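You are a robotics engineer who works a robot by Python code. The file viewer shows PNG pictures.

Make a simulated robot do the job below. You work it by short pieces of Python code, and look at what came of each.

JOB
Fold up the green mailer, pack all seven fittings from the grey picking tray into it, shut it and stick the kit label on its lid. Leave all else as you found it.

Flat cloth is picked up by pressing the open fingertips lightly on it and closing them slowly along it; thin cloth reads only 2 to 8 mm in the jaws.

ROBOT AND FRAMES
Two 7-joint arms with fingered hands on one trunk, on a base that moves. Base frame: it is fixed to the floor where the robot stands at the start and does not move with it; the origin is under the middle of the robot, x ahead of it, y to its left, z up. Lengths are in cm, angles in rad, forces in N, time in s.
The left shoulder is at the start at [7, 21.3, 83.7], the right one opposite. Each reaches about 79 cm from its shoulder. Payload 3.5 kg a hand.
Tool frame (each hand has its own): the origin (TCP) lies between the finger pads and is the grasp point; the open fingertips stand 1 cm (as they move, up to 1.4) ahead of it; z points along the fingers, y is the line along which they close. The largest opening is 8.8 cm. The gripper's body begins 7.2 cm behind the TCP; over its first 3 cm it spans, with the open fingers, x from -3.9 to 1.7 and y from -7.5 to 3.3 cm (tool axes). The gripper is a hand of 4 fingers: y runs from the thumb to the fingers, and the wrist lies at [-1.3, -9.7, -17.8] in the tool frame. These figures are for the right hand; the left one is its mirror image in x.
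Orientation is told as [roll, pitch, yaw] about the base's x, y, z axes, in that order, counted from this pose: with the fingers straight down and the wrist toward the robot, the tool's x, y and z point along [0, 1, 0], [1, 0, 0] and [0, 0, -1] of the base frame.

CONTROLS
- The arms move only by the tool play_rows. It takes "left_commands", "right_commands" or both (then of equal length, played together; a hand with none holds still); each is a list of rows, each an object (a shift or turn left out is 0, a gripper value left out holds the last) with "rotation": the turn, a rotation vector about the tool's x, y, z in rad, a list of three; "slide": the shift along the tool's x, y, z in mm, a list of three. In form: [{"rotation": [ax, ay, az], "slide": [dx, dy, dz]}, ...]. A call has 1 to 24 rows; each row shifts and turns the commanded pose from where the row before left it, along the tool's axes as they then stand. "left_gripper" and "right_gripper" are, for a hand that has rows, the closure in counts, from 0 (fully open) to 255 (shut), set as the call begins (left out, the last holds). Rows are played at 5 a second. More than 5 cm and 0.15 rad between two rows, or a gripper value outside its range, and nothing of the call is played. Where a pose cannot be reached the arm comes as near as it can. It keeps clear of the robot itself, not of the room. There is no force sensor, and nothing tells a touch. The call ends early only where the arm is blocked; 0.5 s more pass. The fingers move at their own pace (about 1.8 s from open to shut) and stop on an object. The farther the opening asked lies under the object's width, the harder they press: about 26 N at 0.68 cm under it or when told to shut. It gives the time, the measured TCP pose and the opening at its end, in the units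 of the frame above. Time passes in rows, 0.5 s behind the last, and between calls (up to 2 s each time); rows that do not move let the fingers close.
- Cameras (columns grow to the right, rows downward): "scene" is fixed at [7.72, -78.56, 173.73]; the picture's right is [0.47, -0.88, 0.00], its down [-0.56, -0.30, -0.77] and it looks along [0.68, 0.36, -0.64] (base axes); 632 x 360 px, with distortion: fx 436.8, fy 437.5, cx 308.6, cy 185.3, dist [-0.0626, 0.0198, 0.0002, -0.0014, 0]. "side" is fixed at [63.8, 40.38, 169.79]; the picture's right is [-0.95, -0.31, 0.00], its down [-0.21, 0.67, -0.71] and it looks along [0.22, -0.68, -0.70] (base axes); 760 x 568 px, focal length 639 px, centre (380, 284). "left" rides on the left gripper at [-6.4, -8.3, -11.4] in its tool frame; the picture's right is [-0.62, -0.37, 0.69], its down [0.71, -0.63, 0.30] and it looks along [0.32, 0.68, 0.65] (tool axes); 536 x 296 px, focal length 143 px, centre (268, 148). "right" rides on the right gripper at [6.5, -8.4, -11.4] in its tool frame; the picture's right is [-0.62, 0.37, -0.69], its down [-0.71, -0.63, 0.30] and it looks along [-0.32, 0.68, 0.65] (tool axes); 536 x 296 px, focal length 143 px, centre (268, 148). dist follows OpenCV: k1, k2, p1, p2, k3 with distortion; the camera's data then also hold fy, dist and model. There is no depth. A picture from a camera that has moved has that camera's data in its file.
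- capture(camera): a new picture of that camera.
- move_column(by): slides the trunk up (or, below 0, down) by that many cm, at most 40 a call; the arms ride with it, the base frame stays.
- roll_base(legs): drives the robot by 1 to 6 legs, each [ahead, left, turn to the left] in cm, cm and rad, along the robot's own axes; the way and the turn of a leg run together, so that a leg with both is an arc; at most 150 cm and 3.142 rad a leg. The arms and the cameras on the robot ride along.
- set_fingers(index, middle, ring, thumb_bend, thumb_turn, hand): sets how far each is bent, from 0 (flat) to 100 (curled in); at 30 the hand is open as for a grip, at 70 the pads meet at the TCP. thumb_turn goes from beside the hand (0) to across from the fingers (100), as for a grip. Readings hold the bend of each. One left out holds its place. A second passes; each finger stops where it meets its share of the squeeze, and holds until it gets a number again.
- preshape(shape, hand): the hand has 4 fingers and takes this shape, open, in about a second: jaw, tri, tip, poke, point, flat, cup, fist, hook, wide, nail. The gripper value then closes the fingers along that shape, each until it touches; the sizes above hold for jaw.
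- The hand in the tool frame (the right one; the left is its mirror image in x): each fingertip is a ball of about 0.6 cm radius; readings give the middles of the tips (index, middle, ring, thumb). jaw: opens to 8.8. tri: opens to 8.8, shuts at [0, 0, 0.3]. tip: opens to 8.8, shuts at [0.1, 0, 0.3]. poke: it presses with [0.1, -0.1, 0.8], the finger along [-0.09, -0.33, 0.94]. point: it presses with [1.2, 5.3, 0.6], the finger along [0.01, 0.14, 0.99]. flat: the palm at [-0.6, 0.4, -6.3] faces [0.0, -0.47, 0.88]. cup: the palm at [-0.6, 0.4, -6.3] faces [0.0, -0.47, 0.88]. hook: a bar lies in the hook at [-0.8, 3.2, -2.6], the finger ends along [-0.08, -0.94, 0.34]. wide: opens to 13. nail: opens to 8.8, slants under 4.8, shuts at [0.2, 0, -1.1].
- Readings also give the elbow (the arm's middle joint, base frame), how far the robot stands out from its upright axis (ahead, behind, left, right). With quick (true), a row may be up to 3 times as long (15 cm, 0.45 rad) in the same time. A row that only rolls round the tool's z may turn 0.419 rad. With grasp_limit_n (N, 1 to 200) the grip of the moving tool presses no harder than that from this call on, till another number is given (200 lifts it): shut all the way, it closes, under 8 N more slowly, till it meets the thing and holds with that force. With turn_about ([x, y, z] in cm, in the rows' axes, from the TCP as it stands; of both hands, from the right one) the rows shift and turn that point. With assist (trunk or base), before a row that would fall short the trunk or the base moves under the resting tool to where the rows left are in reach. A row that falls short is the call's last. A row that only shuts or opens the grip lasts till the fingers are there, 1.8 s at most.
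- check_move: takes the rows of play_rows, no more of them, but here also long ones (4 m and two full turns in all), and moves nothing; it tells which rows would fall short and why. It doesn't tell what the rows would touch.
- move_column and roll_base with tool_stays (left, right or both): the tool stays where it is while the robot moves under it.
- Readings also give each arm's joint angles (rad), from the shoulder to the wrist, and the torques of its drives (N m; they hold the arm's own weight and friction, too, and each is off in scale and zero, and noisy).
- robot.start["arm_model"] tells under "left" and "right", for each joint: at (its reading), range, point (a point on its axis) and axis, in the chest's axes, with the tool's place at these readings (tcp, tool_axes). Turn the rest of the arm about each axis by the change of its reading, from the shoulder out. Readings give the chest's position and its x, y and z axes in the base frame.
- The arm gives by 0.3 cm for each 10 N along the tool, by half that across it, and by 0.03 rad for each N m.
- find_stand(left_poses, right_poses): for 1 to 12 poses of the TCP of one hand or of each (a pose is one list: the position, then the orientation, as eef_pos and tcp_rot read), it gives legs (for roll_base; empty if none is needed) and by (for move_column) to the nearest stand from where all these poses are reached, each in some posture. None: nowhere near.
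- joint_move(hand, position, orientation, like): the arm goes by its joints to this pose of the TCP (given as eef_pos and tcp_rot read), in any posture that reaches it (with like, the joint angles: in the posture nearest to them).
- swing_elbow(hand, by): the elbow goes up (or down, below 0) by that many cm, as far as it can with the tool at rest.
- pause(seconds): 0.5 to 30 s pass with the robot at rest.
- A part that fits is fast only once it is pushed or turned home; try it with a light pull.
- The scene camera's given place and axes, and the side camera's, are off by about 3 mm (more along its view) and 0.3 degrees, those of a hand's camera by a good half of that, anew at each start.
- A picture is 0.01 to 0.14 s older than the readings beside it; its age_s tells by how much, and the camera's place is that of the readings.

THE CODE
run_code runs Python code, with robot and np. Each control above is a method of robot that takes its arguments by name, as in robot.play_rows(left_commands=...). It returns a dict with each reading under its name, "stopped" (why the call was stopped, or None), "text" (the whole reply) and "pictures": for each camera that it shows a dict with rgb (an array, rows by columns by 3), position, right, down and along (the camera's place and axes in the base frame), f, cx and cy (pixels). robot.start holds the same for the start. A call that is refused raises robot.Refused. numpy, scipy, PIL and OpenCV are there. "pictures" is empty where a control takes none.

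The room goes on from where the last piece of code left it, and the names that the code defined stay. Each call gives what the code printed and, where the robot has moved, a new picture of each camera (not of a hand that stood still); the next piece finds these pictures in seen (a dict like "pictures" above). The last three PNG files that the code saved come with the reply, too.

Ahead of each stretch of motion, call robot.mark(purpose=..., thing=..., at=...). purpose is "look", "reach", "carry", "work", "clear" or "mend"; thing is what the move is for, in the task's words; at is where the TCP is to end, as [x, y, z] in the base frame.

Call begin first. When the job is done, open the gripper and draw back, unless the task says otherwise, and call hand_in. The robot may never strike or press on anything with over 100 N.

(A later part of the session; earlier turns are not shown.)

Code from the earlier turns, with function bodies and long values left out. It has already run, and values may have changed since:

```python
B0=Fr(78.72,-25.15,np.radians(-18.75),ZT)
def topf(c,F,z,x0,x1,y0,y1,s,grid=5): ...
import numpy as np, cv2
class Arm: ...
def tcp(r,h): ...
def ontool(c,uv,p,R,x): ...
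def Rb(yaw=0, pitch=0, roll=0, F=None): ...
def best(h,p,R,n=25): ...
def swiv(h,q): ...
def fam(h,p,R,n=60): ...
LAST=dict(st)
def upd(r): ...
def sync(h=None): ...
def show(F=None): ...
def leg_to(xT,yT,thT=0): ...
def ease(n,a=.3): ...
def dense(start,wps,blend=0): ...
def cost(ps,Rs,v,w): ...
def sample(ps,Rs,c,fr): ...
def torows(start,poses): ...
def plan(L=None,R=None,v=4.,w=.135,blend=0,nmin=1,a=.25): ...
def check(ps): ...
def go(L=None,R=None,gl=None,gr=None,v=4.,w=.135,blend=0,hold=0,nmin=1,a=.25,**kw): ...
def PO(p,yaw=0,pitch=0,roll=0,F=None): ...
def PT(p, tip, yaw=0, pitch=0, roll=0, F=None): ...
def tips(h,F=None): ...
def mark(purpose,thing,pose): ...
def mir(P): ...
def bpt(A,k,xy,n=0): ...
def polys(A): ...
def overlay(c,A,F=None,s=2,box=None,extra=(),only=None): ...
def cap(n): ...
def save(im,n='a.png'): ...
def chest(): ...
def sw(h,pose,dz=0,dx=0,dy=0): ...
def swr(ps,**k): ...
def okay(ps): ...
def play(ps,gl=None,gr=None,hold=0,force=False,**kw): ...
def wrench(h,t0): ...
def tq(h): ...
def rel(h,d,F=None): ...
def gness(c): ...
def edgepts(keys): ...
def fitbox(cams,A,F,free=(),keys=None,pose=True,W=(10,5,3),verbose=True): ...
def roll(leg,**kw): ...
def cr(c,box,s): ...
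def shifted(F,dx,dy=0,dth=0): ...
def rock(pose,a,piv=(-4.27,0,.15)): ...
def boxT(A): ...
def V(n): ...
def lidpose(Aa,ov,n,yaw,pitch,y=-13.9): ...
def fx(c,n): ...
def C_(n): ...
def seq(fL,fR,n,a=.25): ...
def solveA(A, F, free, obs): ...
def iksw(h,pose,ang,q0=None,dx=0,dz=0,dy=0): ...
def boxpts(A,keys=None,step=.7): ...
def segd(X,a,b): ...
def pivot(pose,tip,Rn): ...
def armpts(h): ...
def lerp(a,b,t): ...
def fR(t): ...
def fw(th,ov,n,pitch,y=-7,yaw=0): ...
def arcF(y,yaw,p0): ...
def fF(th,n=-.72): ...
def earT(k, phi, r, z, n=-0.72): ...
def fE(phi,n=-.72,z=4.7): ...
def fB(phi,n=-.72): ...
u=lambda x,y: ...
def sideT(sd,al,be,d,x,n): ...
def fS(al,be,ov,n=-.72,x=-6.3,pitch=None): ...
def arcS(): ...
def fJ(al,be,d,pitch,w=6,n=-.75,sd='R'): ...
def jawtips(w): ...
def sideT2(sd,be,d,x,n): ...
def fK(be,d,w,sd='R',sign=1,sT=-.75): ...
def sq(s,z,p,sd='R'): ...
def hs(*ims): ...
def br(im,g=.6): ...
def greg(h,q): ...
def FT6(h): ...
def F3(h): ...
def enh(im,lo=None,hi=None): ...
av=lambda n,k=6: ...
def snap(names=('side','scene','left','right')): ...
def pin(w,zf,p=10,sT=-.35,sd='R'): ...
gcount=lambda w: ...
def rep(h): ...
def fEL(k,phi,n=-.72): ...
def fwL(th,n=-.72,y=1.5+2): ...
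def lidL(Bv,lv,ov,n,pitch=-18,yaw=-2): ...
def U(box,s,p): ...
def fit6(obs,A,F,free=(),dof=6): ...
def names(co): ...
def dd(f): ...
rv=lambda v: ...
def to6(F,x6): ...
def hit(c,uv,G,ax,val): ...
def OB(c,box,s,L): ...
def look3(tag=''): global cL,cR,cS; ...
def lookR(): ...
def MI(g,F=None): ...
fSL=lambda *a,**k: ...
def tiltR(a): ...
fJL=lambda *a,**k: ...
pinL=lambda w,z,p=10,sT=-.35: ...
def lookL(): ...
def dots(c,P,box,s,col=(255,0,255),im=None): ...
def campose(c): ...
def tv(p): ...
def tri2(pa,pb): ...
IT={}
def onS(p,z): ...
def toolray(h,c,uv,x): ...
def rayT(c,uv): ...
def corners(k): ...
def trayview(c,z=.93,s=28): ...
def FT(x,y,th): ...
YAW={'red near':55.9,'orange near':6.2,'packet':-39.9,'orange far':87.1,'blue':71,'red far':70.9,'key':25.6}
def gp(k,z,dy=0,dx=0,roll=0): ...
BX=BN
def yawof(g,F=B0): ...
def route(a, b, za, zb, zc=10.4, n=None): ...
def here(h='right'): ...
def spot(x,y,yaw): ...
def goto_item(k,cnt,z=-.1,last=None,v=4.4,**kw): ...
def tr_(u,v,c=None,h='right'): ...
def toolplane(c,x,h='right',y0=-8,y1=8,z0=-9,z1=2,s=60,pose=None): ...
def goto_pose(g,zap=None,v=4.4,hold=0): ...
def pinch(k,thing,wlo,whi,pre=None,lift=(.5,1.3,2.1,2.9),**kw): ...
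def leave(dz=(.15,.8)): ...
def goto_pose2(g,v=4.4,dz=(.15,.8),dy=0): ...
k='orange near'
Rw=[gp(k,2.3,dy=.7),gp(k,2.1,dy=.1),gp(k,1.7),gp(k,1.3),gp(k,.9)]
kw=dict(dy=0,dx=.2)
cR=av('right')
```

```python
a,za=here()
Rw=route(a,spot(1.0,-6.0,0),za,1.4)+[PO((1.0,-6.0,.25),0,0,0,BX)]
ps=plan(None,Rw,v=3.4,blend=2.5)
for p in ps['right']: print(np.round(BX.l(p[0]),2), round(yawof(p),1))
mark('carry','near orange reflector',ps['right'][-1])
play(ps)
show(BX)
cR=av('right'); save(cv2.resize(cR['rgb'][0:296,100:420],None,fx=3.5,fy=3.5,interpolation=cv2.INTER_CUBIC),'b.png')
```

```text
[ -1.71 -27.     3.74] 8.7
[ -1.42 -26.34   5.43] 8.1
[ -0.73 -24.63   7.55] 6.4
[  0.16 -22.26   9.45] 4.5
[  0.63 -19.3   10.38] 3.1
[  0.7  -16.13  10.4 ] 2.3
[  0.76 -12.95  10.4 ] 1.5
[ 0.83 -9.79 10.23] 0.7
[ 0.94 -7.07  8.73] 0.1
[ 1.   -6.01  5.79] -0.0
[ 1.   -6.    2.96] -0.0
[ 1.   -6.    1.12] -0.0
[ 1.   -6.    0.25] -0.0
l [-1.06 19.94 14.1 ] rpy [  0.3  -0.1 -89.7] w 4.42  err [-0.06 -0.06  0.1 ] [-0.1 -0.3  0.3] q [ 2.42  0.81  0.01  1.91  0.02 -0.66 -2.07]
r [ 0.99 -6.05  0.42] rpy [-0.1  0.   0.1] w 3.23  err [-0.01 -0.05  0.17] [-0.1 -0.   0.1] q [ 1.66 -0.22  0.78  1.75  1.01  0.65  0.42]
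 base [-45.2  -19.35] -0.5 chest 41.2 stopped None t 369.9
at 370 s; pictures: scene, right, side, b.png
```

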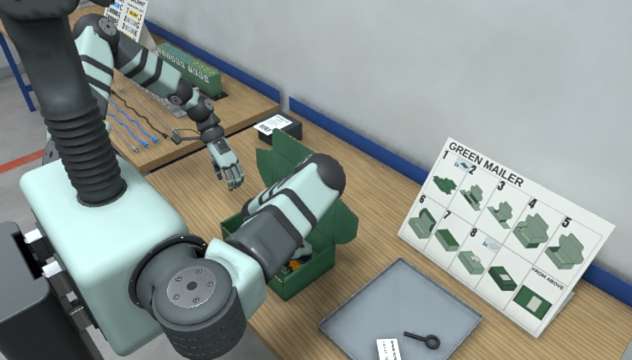

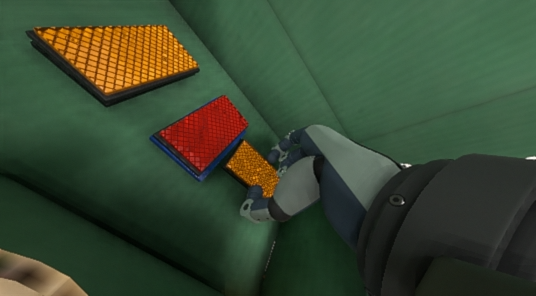

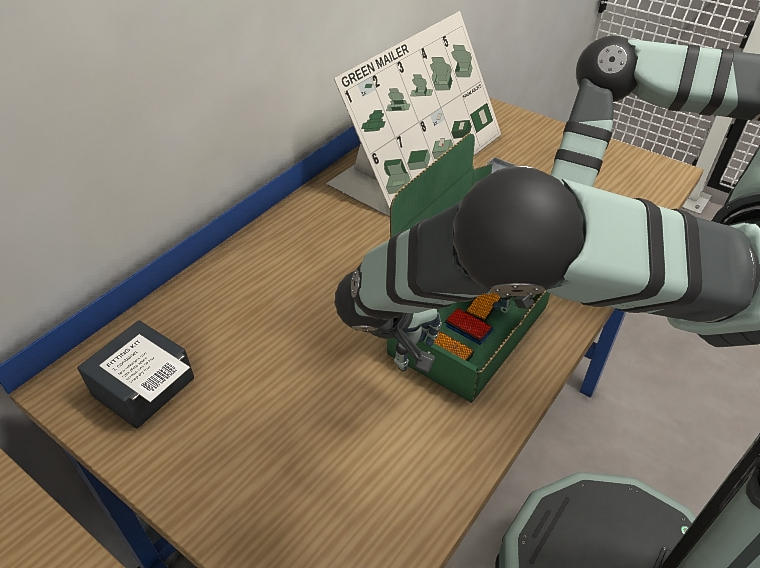

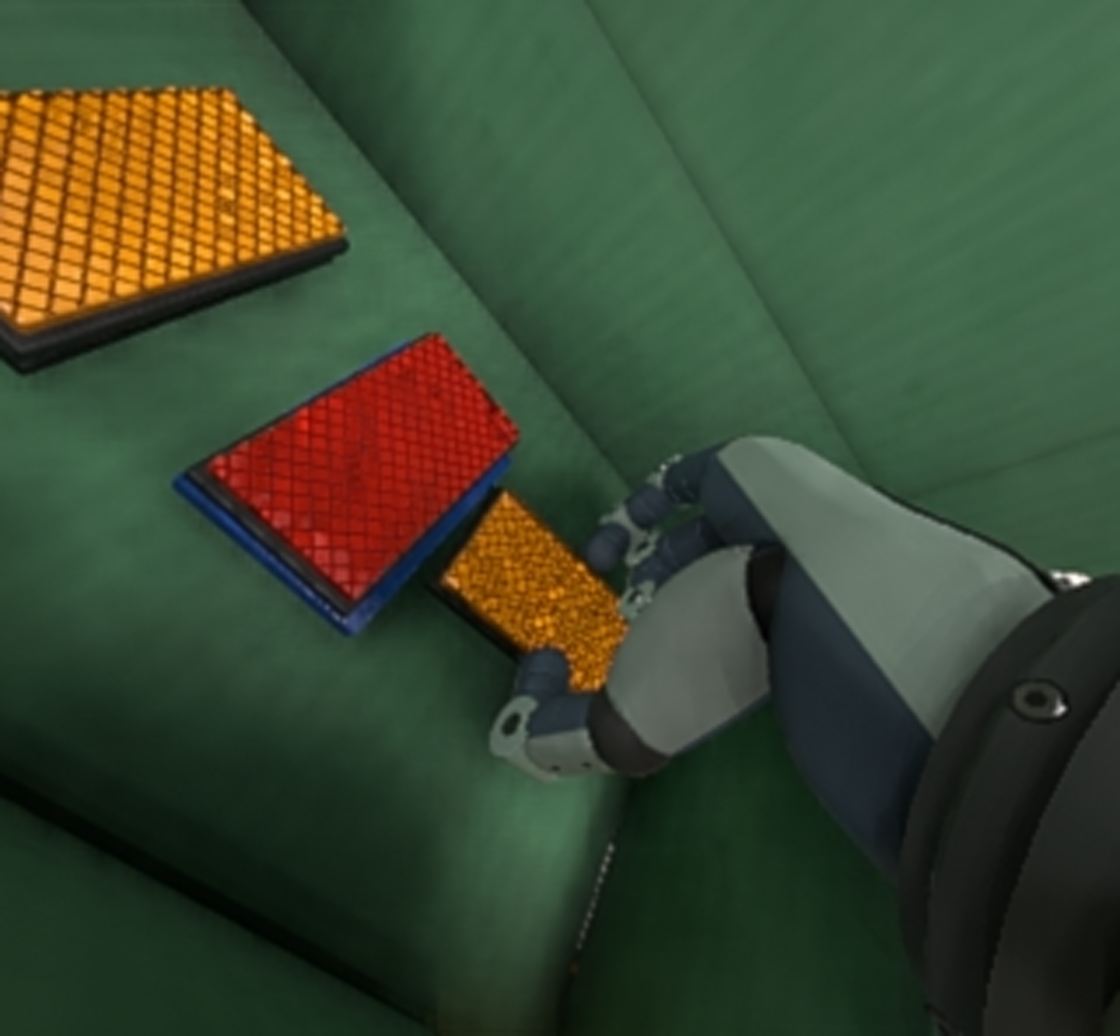

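```python
k='packet'
ps=goto_item(k,98,z=.3)
for p in ps['right']: print(np.round(B0.l(p[0]),2), round(yawof(p),1))
ok=okay(ps); print(ok)
if ok[0]:
    mark('reach','packet of screws',ps['right'][-1])
    play(ps,gr=98)
    show(B0); print(LAST['right_fingertips']); print(np.round(tips('right',B0),2))
    cR=av('right'); save(trayview(cR,1.62),'a.png')
```

```text
[ -3.   -18.     0.25] -0.0
[ -3.   -18.     1.43] -0.0
[ -3.   -18.     3.93] -0.0
[ -3.03 -18.46   7.7 ] -0.0
[ -3.17 -21.73  10.21] -2.8
[ -3.24 -26.02  10.4 ] -6.8
[ -3.31 -30.32  10.4 ] -10.7
[ -3.39 -34.63  10.36] -14.7
[ -3.73 -38.8    9.42] -20.2
[ -4.22 -42.83   7.99] -26.5
[ -4.71 -46.84   6.51] -32.7
[ -5.05 -49.51   3.88] -38.1
[ -5.15 -50.17   1.47] -39.9
[ -5.16 -50.27   0.3 ] -39.9
(True, 'every row is in reach')
l [-5.01  7.96 14.09] rpy [  0.3  -0.1 -89.7] w 4.42  err [-0.01 -0.04  0.09] [-0.1 -0.3  0.3] q [ 2.43  0.81  0.01  1.91  0.02 -0.66 -2.07]
r [ -5.1  -50.51   0.39] rpy [ -0.1  -0.3 -39.6] w 5.37  err [ 0.07 -0.23  0.09] [-0.2 -0.2  0.3] q [1.76 0.58 0.49 2.07 0.95 0.84 0.57]
 base [-45.2  -19.35] -0.5 chest 40.9 stopped None t 374.2
[[-0.03, 3.23, -0.71], [-0.77, -0.23, -4.0], [-2.05, -0.54, -4.72], [-0.01, -3.48, -0.77]]
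[[ -2.63 -52.59   1.12]
 [ -5.78 -50.94   4.39]
 [ -6.83 -51.72   5.11]
 [ -7.78 -48.29   1.14]]
at 374 s; pictures: scene, right, side, a.png
```

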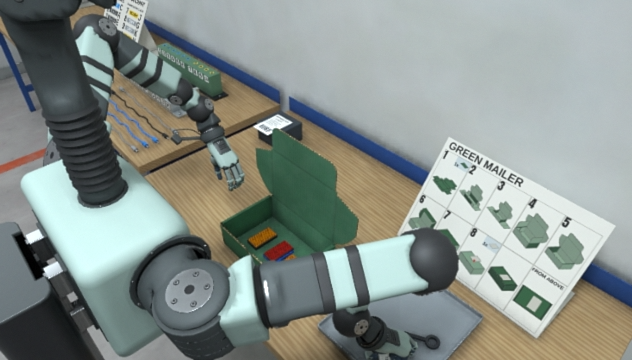

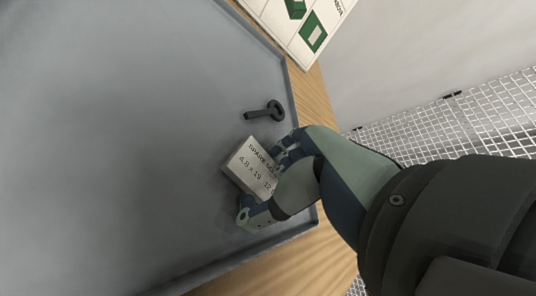

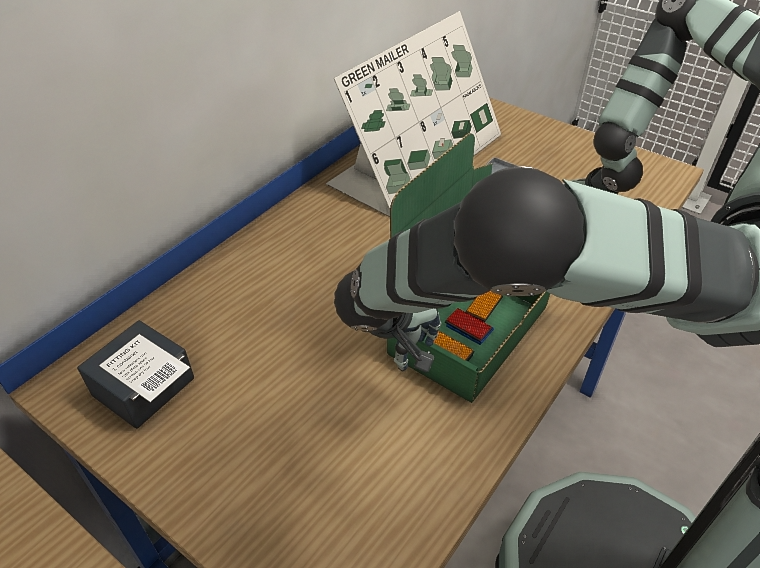

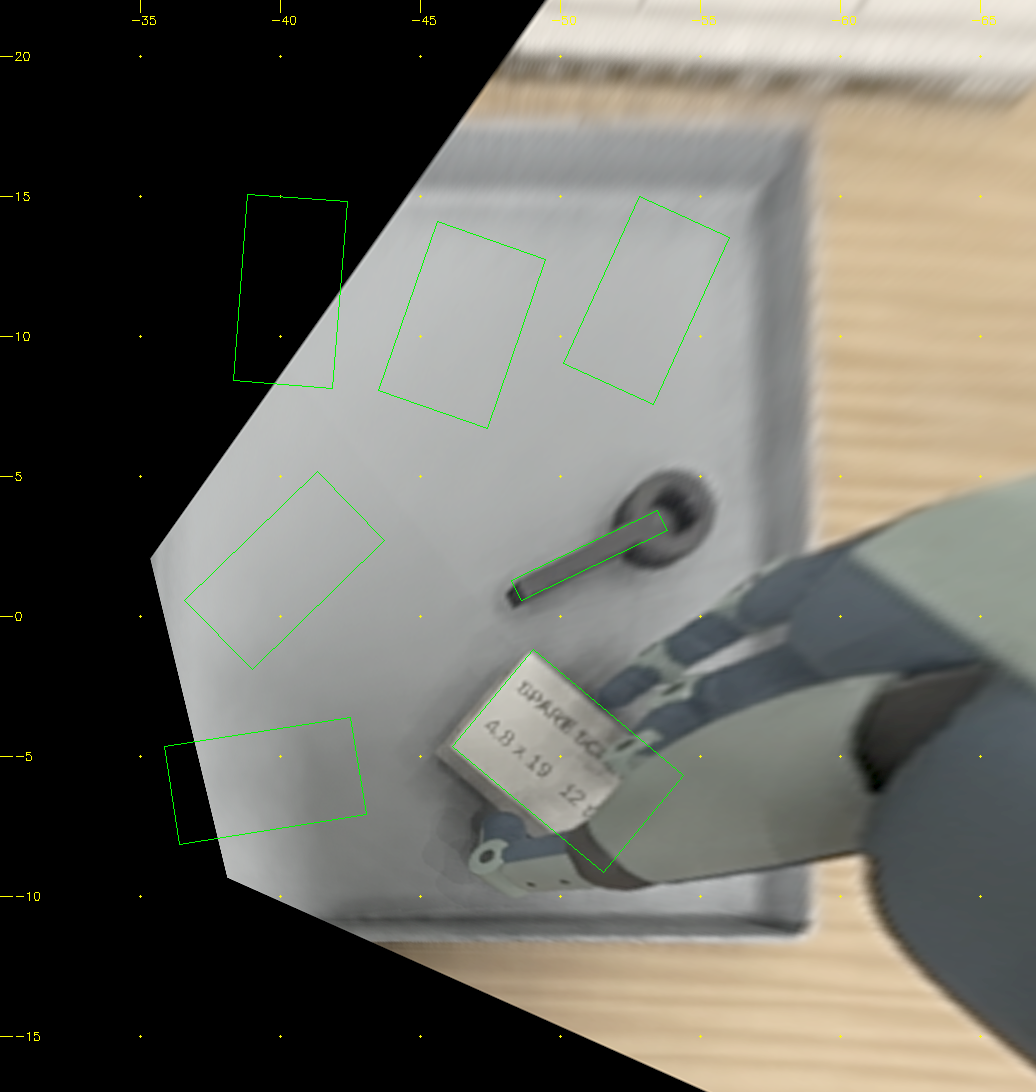

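```python
play({'right':[gp(k,.2,dx=.1),gp(k,.1,dx=.1)]},gr=255,hold=2,grasp_limit_n=7)
print('shut',LAST['right_grip_width'],np.round(B0.l(tcp(LAST,'right')[0]),2),np.round(tips('right',B0)[[0,3]],2).tolist())
if 4.0<LAST['right_grip_width']<4.75:
    mark('carry','packet of screws',gp(k,3))
    play({'right':[gp(k,z,dx=.1) for z in (.7,1.5,2.3,3.1)]})
    print('up',LAST['right_grip_width'],LAST['right_fingertips'])
cR=av('right'); save(cv2.resize(cR['rgb'][90:290,170:370],None,fx=5,fy=5,interpolation=cv2.INTER_CUBIC),'b.png')
```

```text
shut 4.18 [ -5.13 -50.27   0.03] [[-2.97, -51.91, 1.15], [-7.12, -48.63, 1.21]]
up 4.15 [[0.11, 2.71, -1.12], [-0.7, -0.15, -4.87], [-2.08, -0.39, -5.5], [-0.01, -2.57, -1.18]]
at 377 s; pictures: scene, right, side, b.png
```

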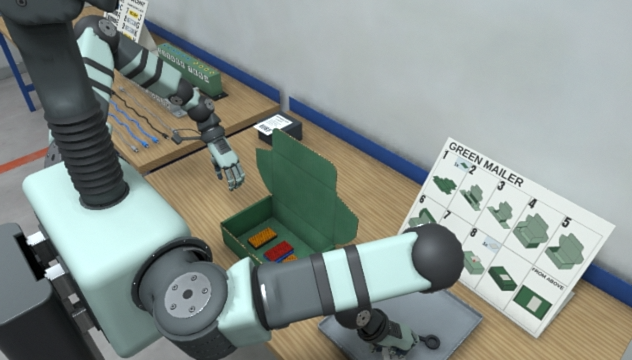

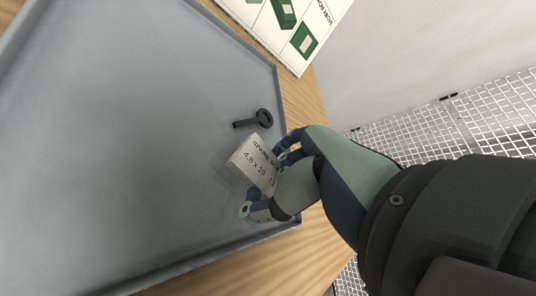

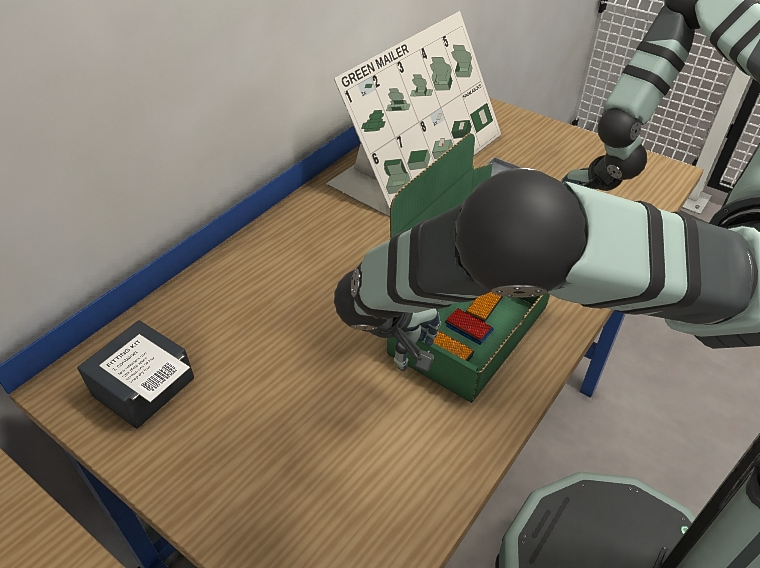

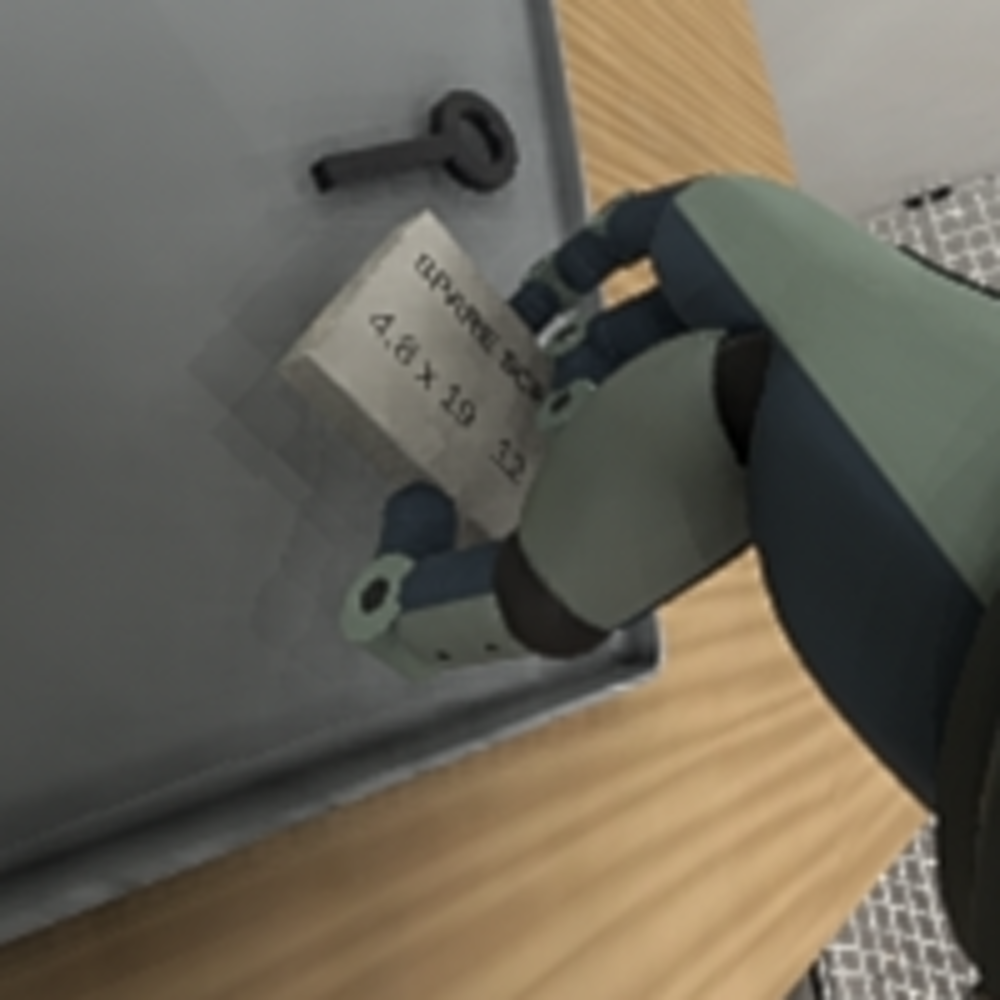

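```python
for nm,(X,Y) in dict(c1=(425,210),c2=(305,355)).items():
    o,d=tr_(170+X/5-.4,90+Y/5-.4)
    print(nm,[np.round(o+d*(z-o[2])/d[2],2) for z in(-2,-1.5,-1,-.5,0)])
a,za=here()
Rw=route(a,spot(1.0,-6.2,0),za,1.9,zc=10.8)+[PO((1.0,-6.2,.7),0,0,0,BX)]
ps=plan(None,Rw,v=3.4,blend=2.5)
mark('carry','packet of screws',ps['right'][-1])
play(ps)
show(BX)
cR=av('right'); save(cv2.resize(cR['rgb'][0:296,100:420],None,fx=3.5,fy=3.5,interpolation=cv2.INTER_CUBIC),'b.png')
cC=av('scene'); save(trayview(cC,.85),'a.png')
```

```text
c1 [array([ 3.73,  1.75, -2.  ]), array([ 3.6 ,  2.28, -1.5 ]), array([ 3.46,  2.81, -1.  ]), array([ 3.32,  3.34, -0.5 ]), array([3.19, 3.87, 0.  ])]
c2 [array([ 3.81, -2.38, -2.  ]), array([ 3.68, -2.07, -1.5 ]), array([ 3.54, -1.77, -1.  ]), array([ 3.41, -1.46, -0.5 ]), array([ 3.28, -1.15,  0.  ])]
l [-1.05 19.87 13.94] rpy [  0.3  -0.1 -89.7] w 4.42  err [-0.05 -0.13 -0.06] [-0.1 -0.3  0.3] q [ 2.43  0.81  0.01  1.92  0.02 -0.67 -2.07]
r [ 0.97 -6.17  0.62] rpy [ 0.3 -0.2  0.1] w 4.11  err [-0.03  0.03 -0.08] [ 0.3 -0.2  0.1] q [ 1.67 -0.21  0.78  1.77  1.01  0.66  0.43]
 base [-45.2  -19.35] -0.5 chest 40.9 stopped None t 380.4
at 380 s; pictures: scene, right, side, b.png, a.png
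```

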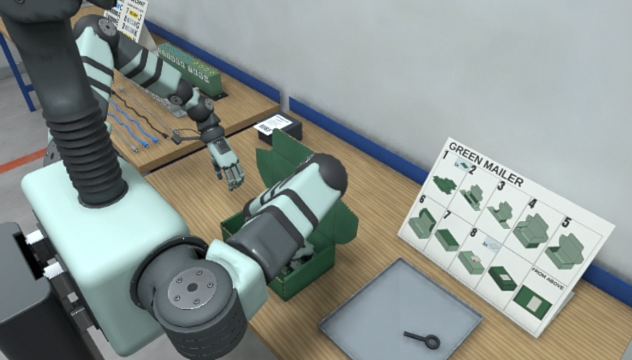

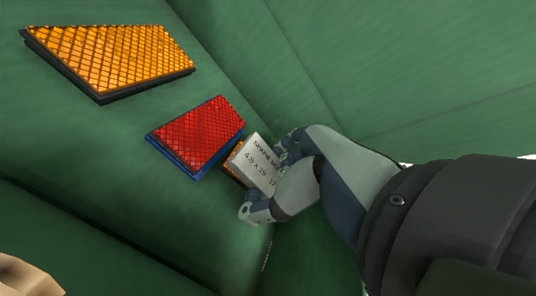

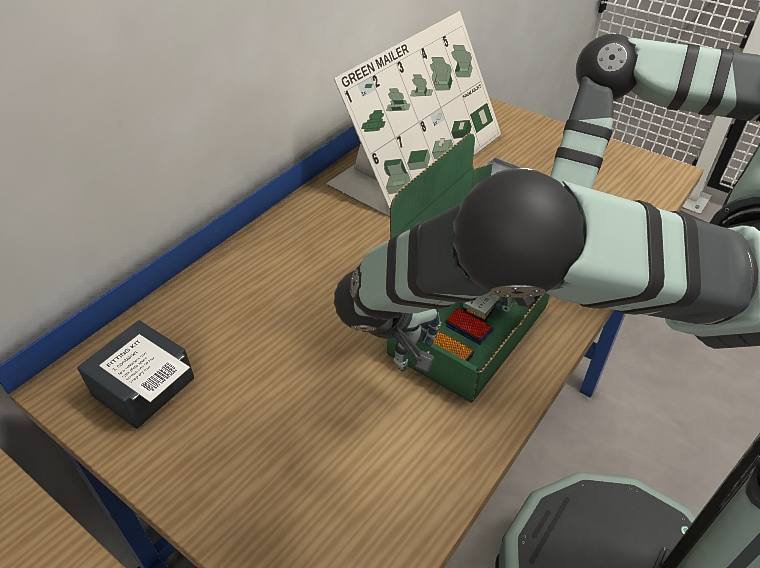

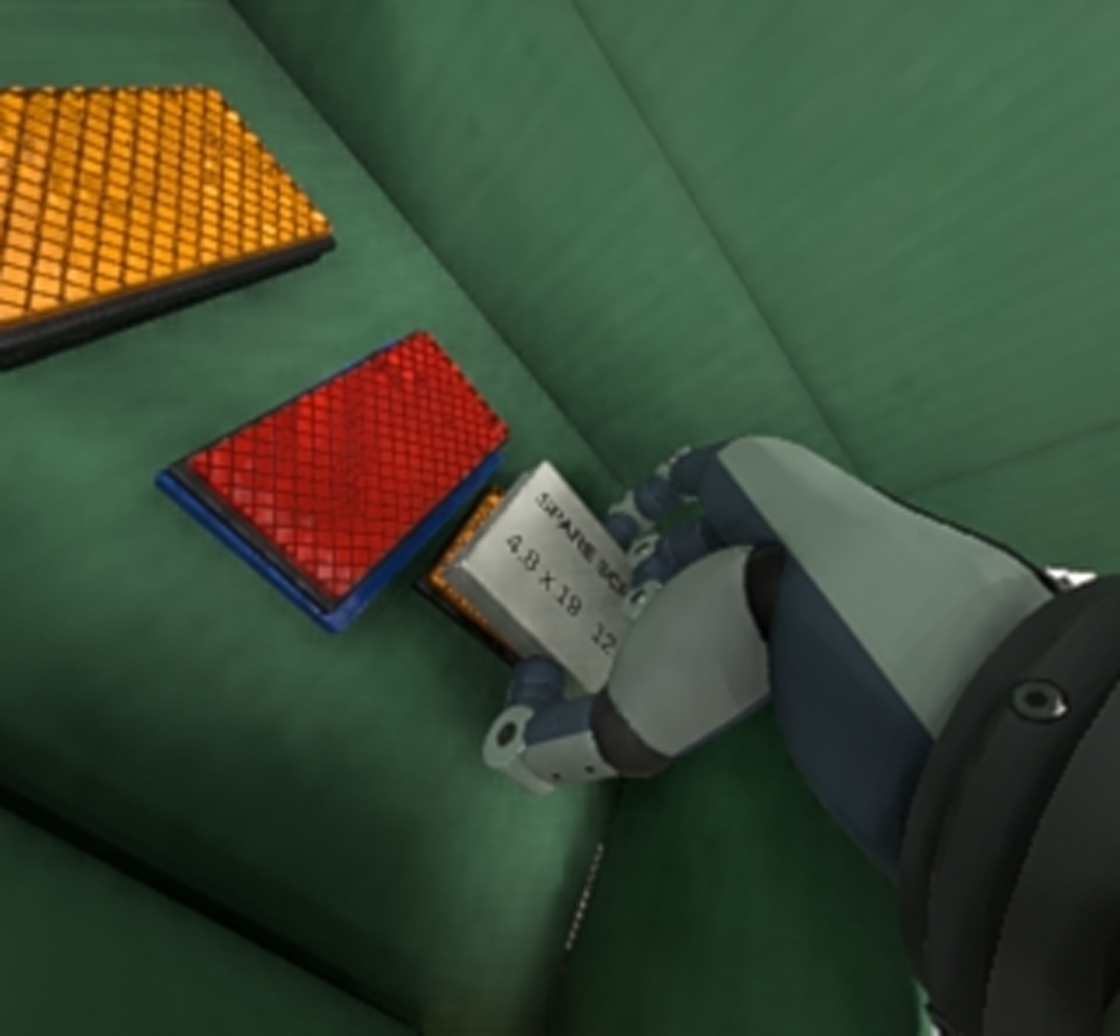

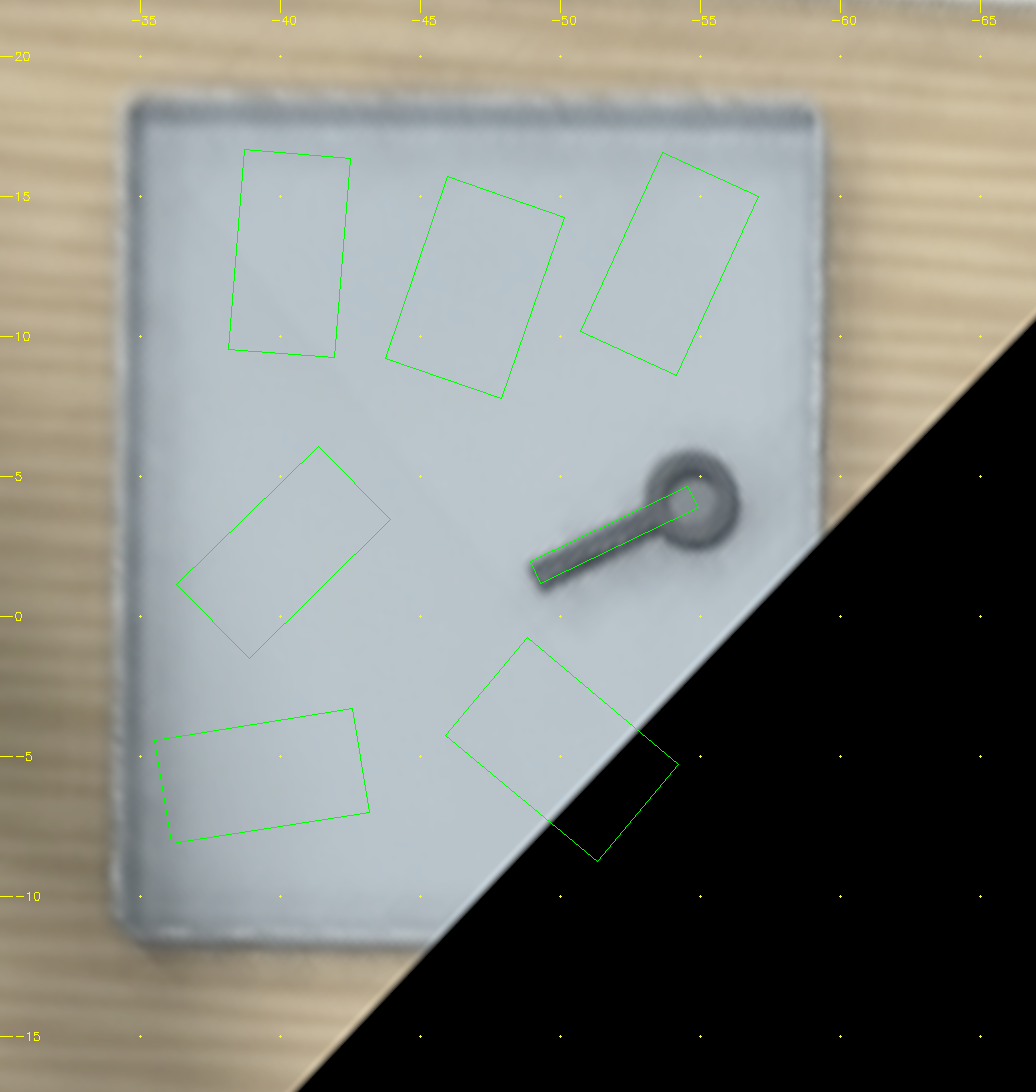

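```python
k='key'
kw=dict(dx=-.67)
print(np.round(B0.l(gp(k,0,**kw)[0]),2))
g=gp(k,3.0,**kw)
ps=goto_pose(g,hold=1)
ok=okay(ps); print(ok,len(ps['right']))
if ok[0]:
    mark('reach','black key',gp(k,-.15,**kw))
    play(ps,gr=98)
    show(B0); print(LAST['right_fingertips'])
    cR=av('right'); save(trayview(cR,1.1),'a.png'); save(cv2.resize(cR['rgb'][60:296,120:420],None,fx=4,fy=4,interpolation=cv2.INTER_CUBIC),'b.png')
    cS=av('side'); save(br(topf(cS,BX,1.4,-10,10,-14,14,30)),'c.png')
```

```text
[  3.24 -52.5    0.  ]
(True, 'every row is in reach') 14
l [-4.91  7.8  14.03] rpy [  0.3   0.1 -89.7] w 4.42  err [ 0.09 -0.2   0.03] [ 0.1 -0.3  0.3] q [ 2.42  0.81  0.01  1.91  0.02 -0.66 -2.07]
r [  3.49 -52.85   3.11] rpy [-0.1 -0.1 25.6] w 5.48  err [ 0.25 -0.35  0.11] [-0.1 -0.2 -0. ] q [ 1.87  1.04  0.46  1.72  0.07  0.07 -1.42]
 base [-45.2  -19.35] -0.5 chest 41.1 stopped None t 384.9
[[0.1, 3.36, -0.66], [-0.64, -0.25, -3.91], [-2.09, -0.58, -4.69], [0.05, -3.38, -0.8]]
at 385 s; pictures: scene, right, side, a.png, b.png, c.png
```

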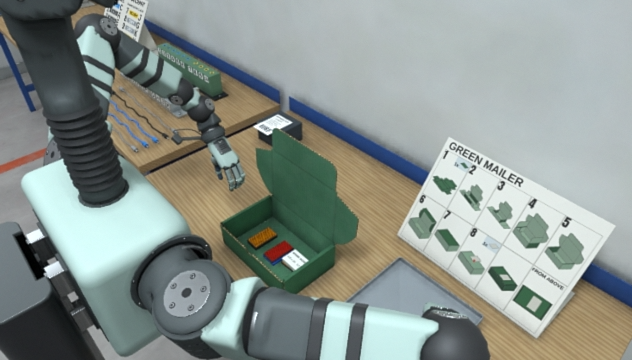

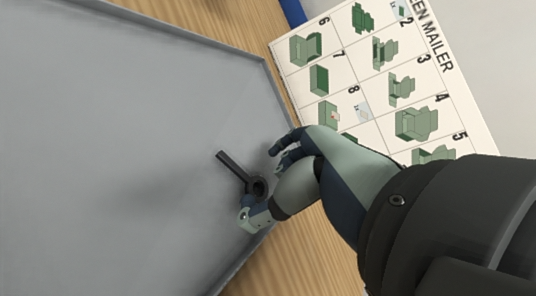

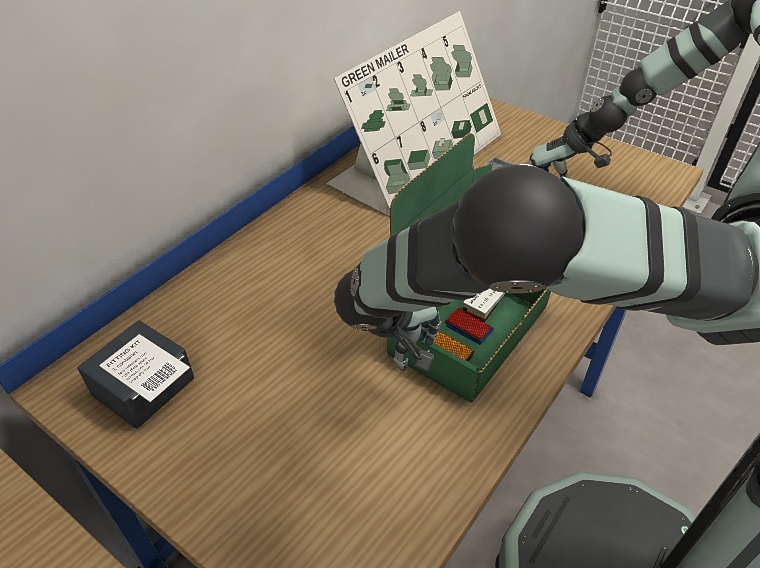

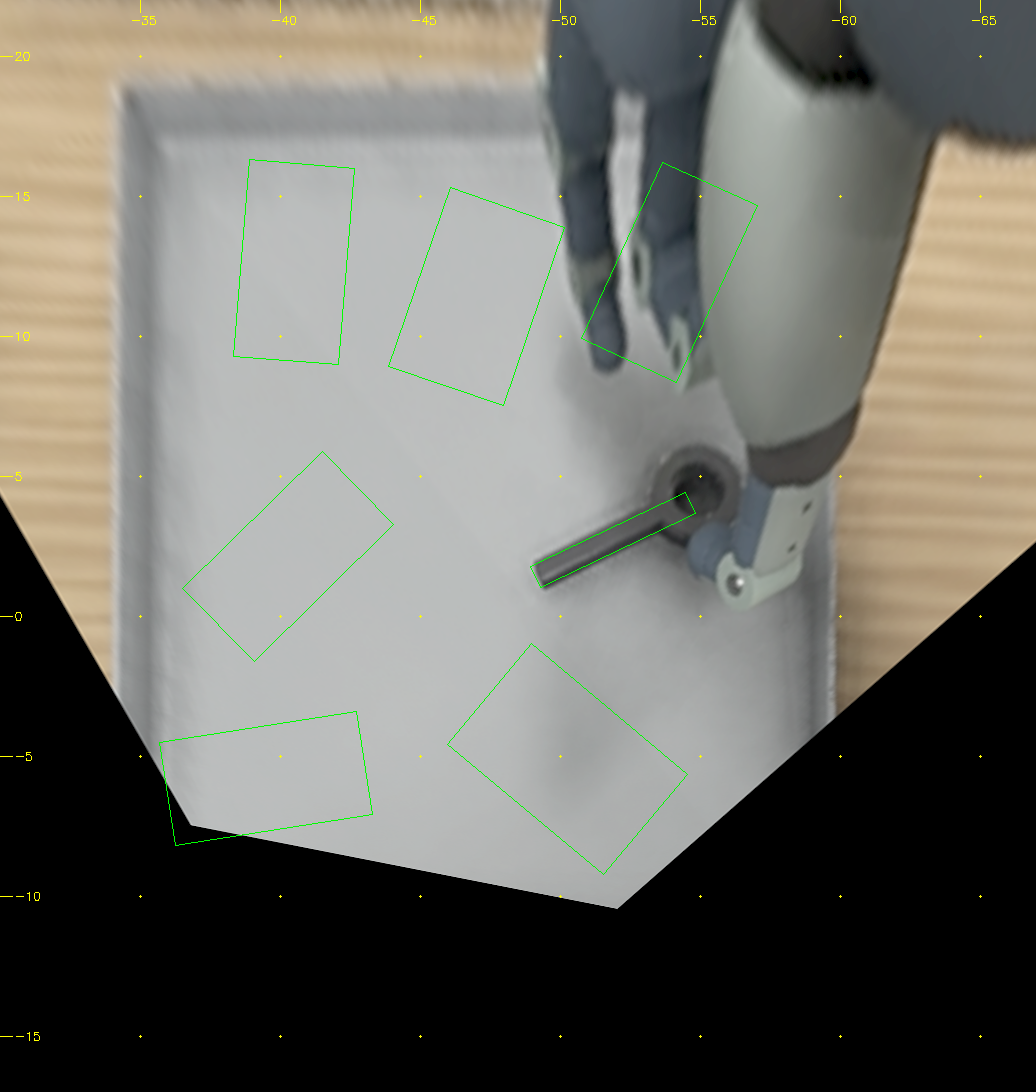

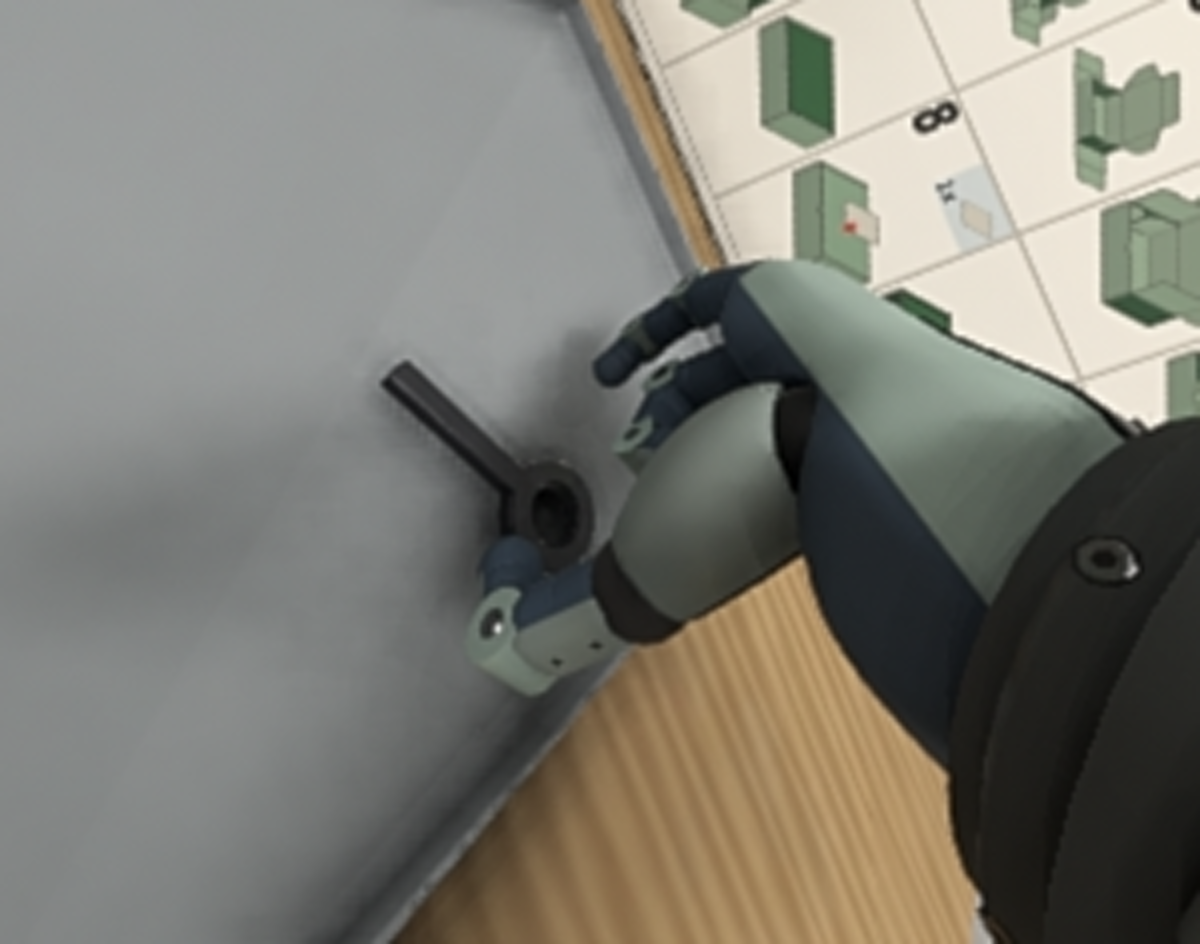

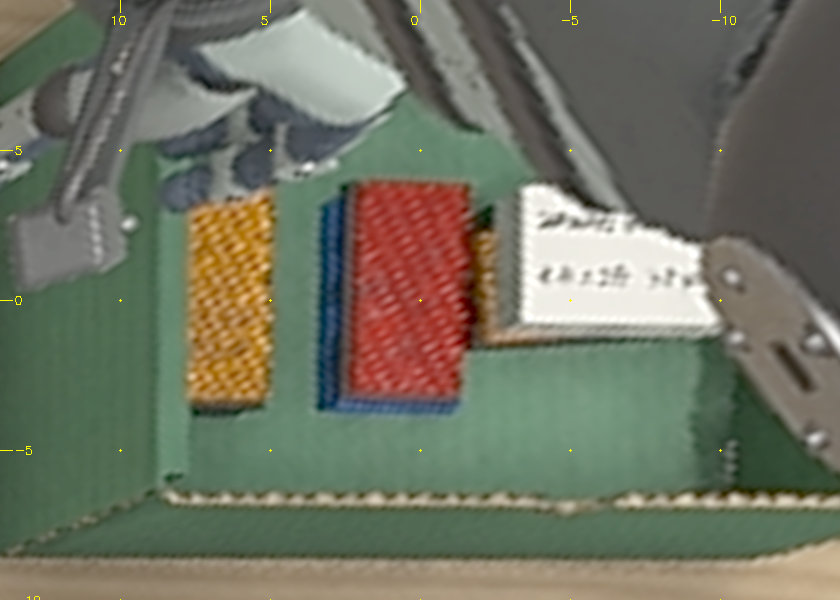

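```python
kw=dict(dx=-.35,dy=0)
play({'right':[gp(k,z,**kw) for z in (2.5,1.9,1.3,.7,.2,-.2)]},gr=185,grasp_limit_n=5)
print(np.round(B0.l(tcp(LAST,'right')[0]),2),LAST['right_grip_width'],np.round(tips('right',B0)[[0,3]],2).tolist())
cR=av('right'); save(cv2.resize(cR['rgb'][110:250,190:330],None,fx=7,fy=7,interpolation=cv2.INTER_CUBIC),'a.png')
T_=tips('right',B0)[[0,3]]
if T_[:,2].max()<1.35:
    pinch(k,'black key',.2,1.2,**kw)
    cR=av('right'); save(cv2.resize(cR['rgb'][90:290,170:370],None,fx=5,fy=5,interpolation=cv2.INTER_CUBIC),'b.png')
```

```text
[  3.18 -52.25   0.06] 2.44 [[4.7, -51.33, 1.17], [1.42, -53.01, 1.22]]
shut 1.13 [  3.44 -52.38   0.06] [[4.08, -51.74, 1.05], [2.22, -52.83, 1.18]]
up 0.4 [[0.3, 0.58, -1.11], [-0.63, -0.33, -4.59], [-2.04, -0.62, -5.21], [0.23, -1.11, -1.24]]
at 389 s; pictures: scene, right, side, a.png, b.png
```

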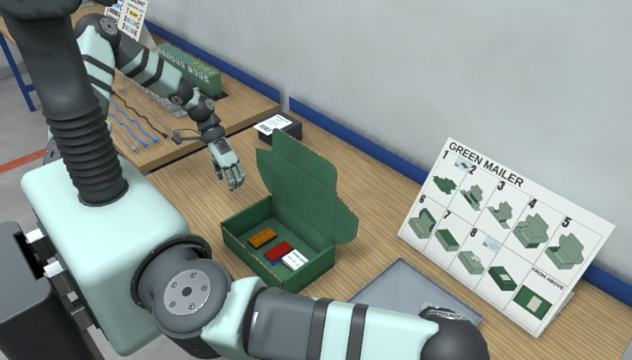

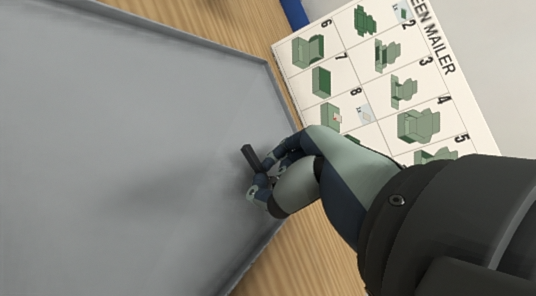

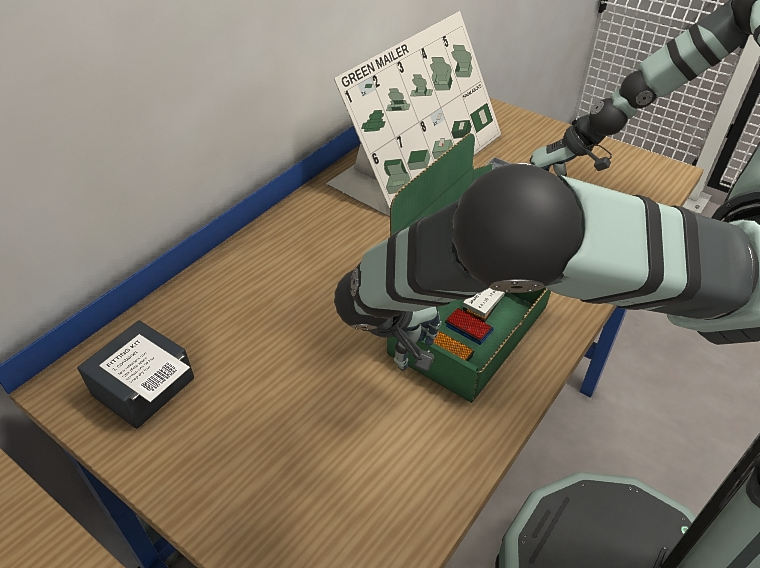

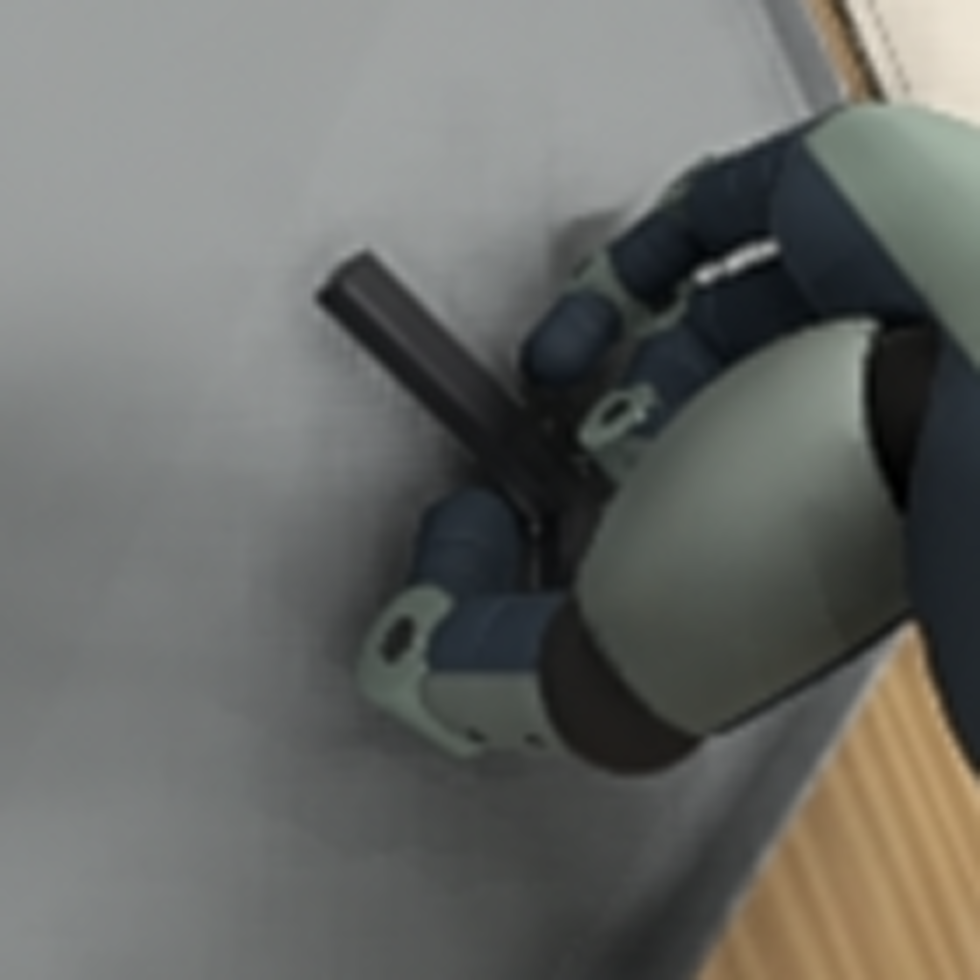

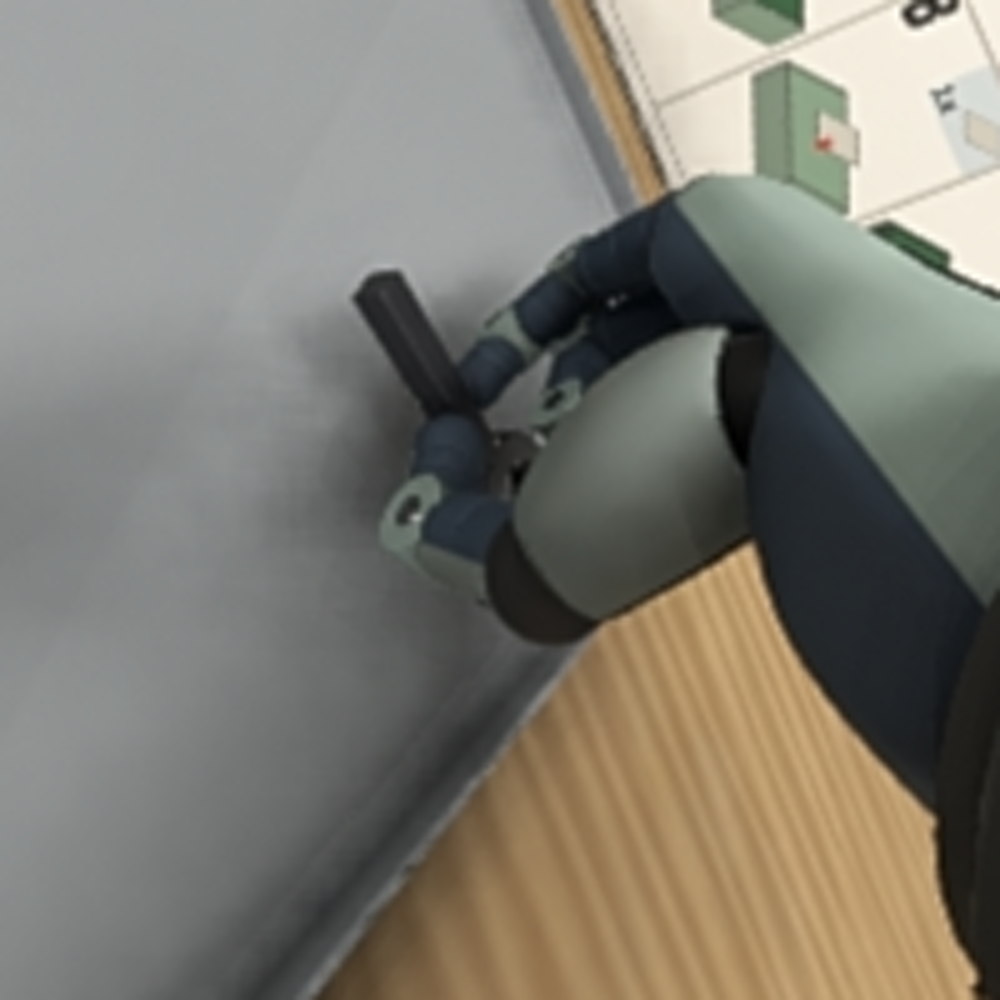

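```python
o,d=tr_(170+378/5-.4,90+285/5-.4)
print([np.round(o+d*(y-o[1])/d[1],2) for y in(-.6,-.25,0,.3)])
o,d=tr_(170+525/5-.4,90+485/5-.4)
print([np.round(o+d*(y-o[1])/d[1],2) for y in(-.6,-.25,0,.3)])
cS=av('side'); save(cv2.resize(cS['rgb'][130:190,510:600],None,fx=11,fy=11,interpolation=cv2.INTER_CUBIC),'a.png')
```

```text
[array([ 3.55, -0.6 , -2.2 ]), array([ 3.43, -0.25, -1.78]), array([ 3.34,  0.  , -1.48]), array([ 3.24,  0.3 , -1.11])]
[array([-1.71, -0.6 , -1.26]), array([-2.07, -0.25, -0.8 ]), array([-2.32,  0.  , -0.46]), array([-2.63,  0.3 , -0.07])]
at 389 s; pictures: a.png
```

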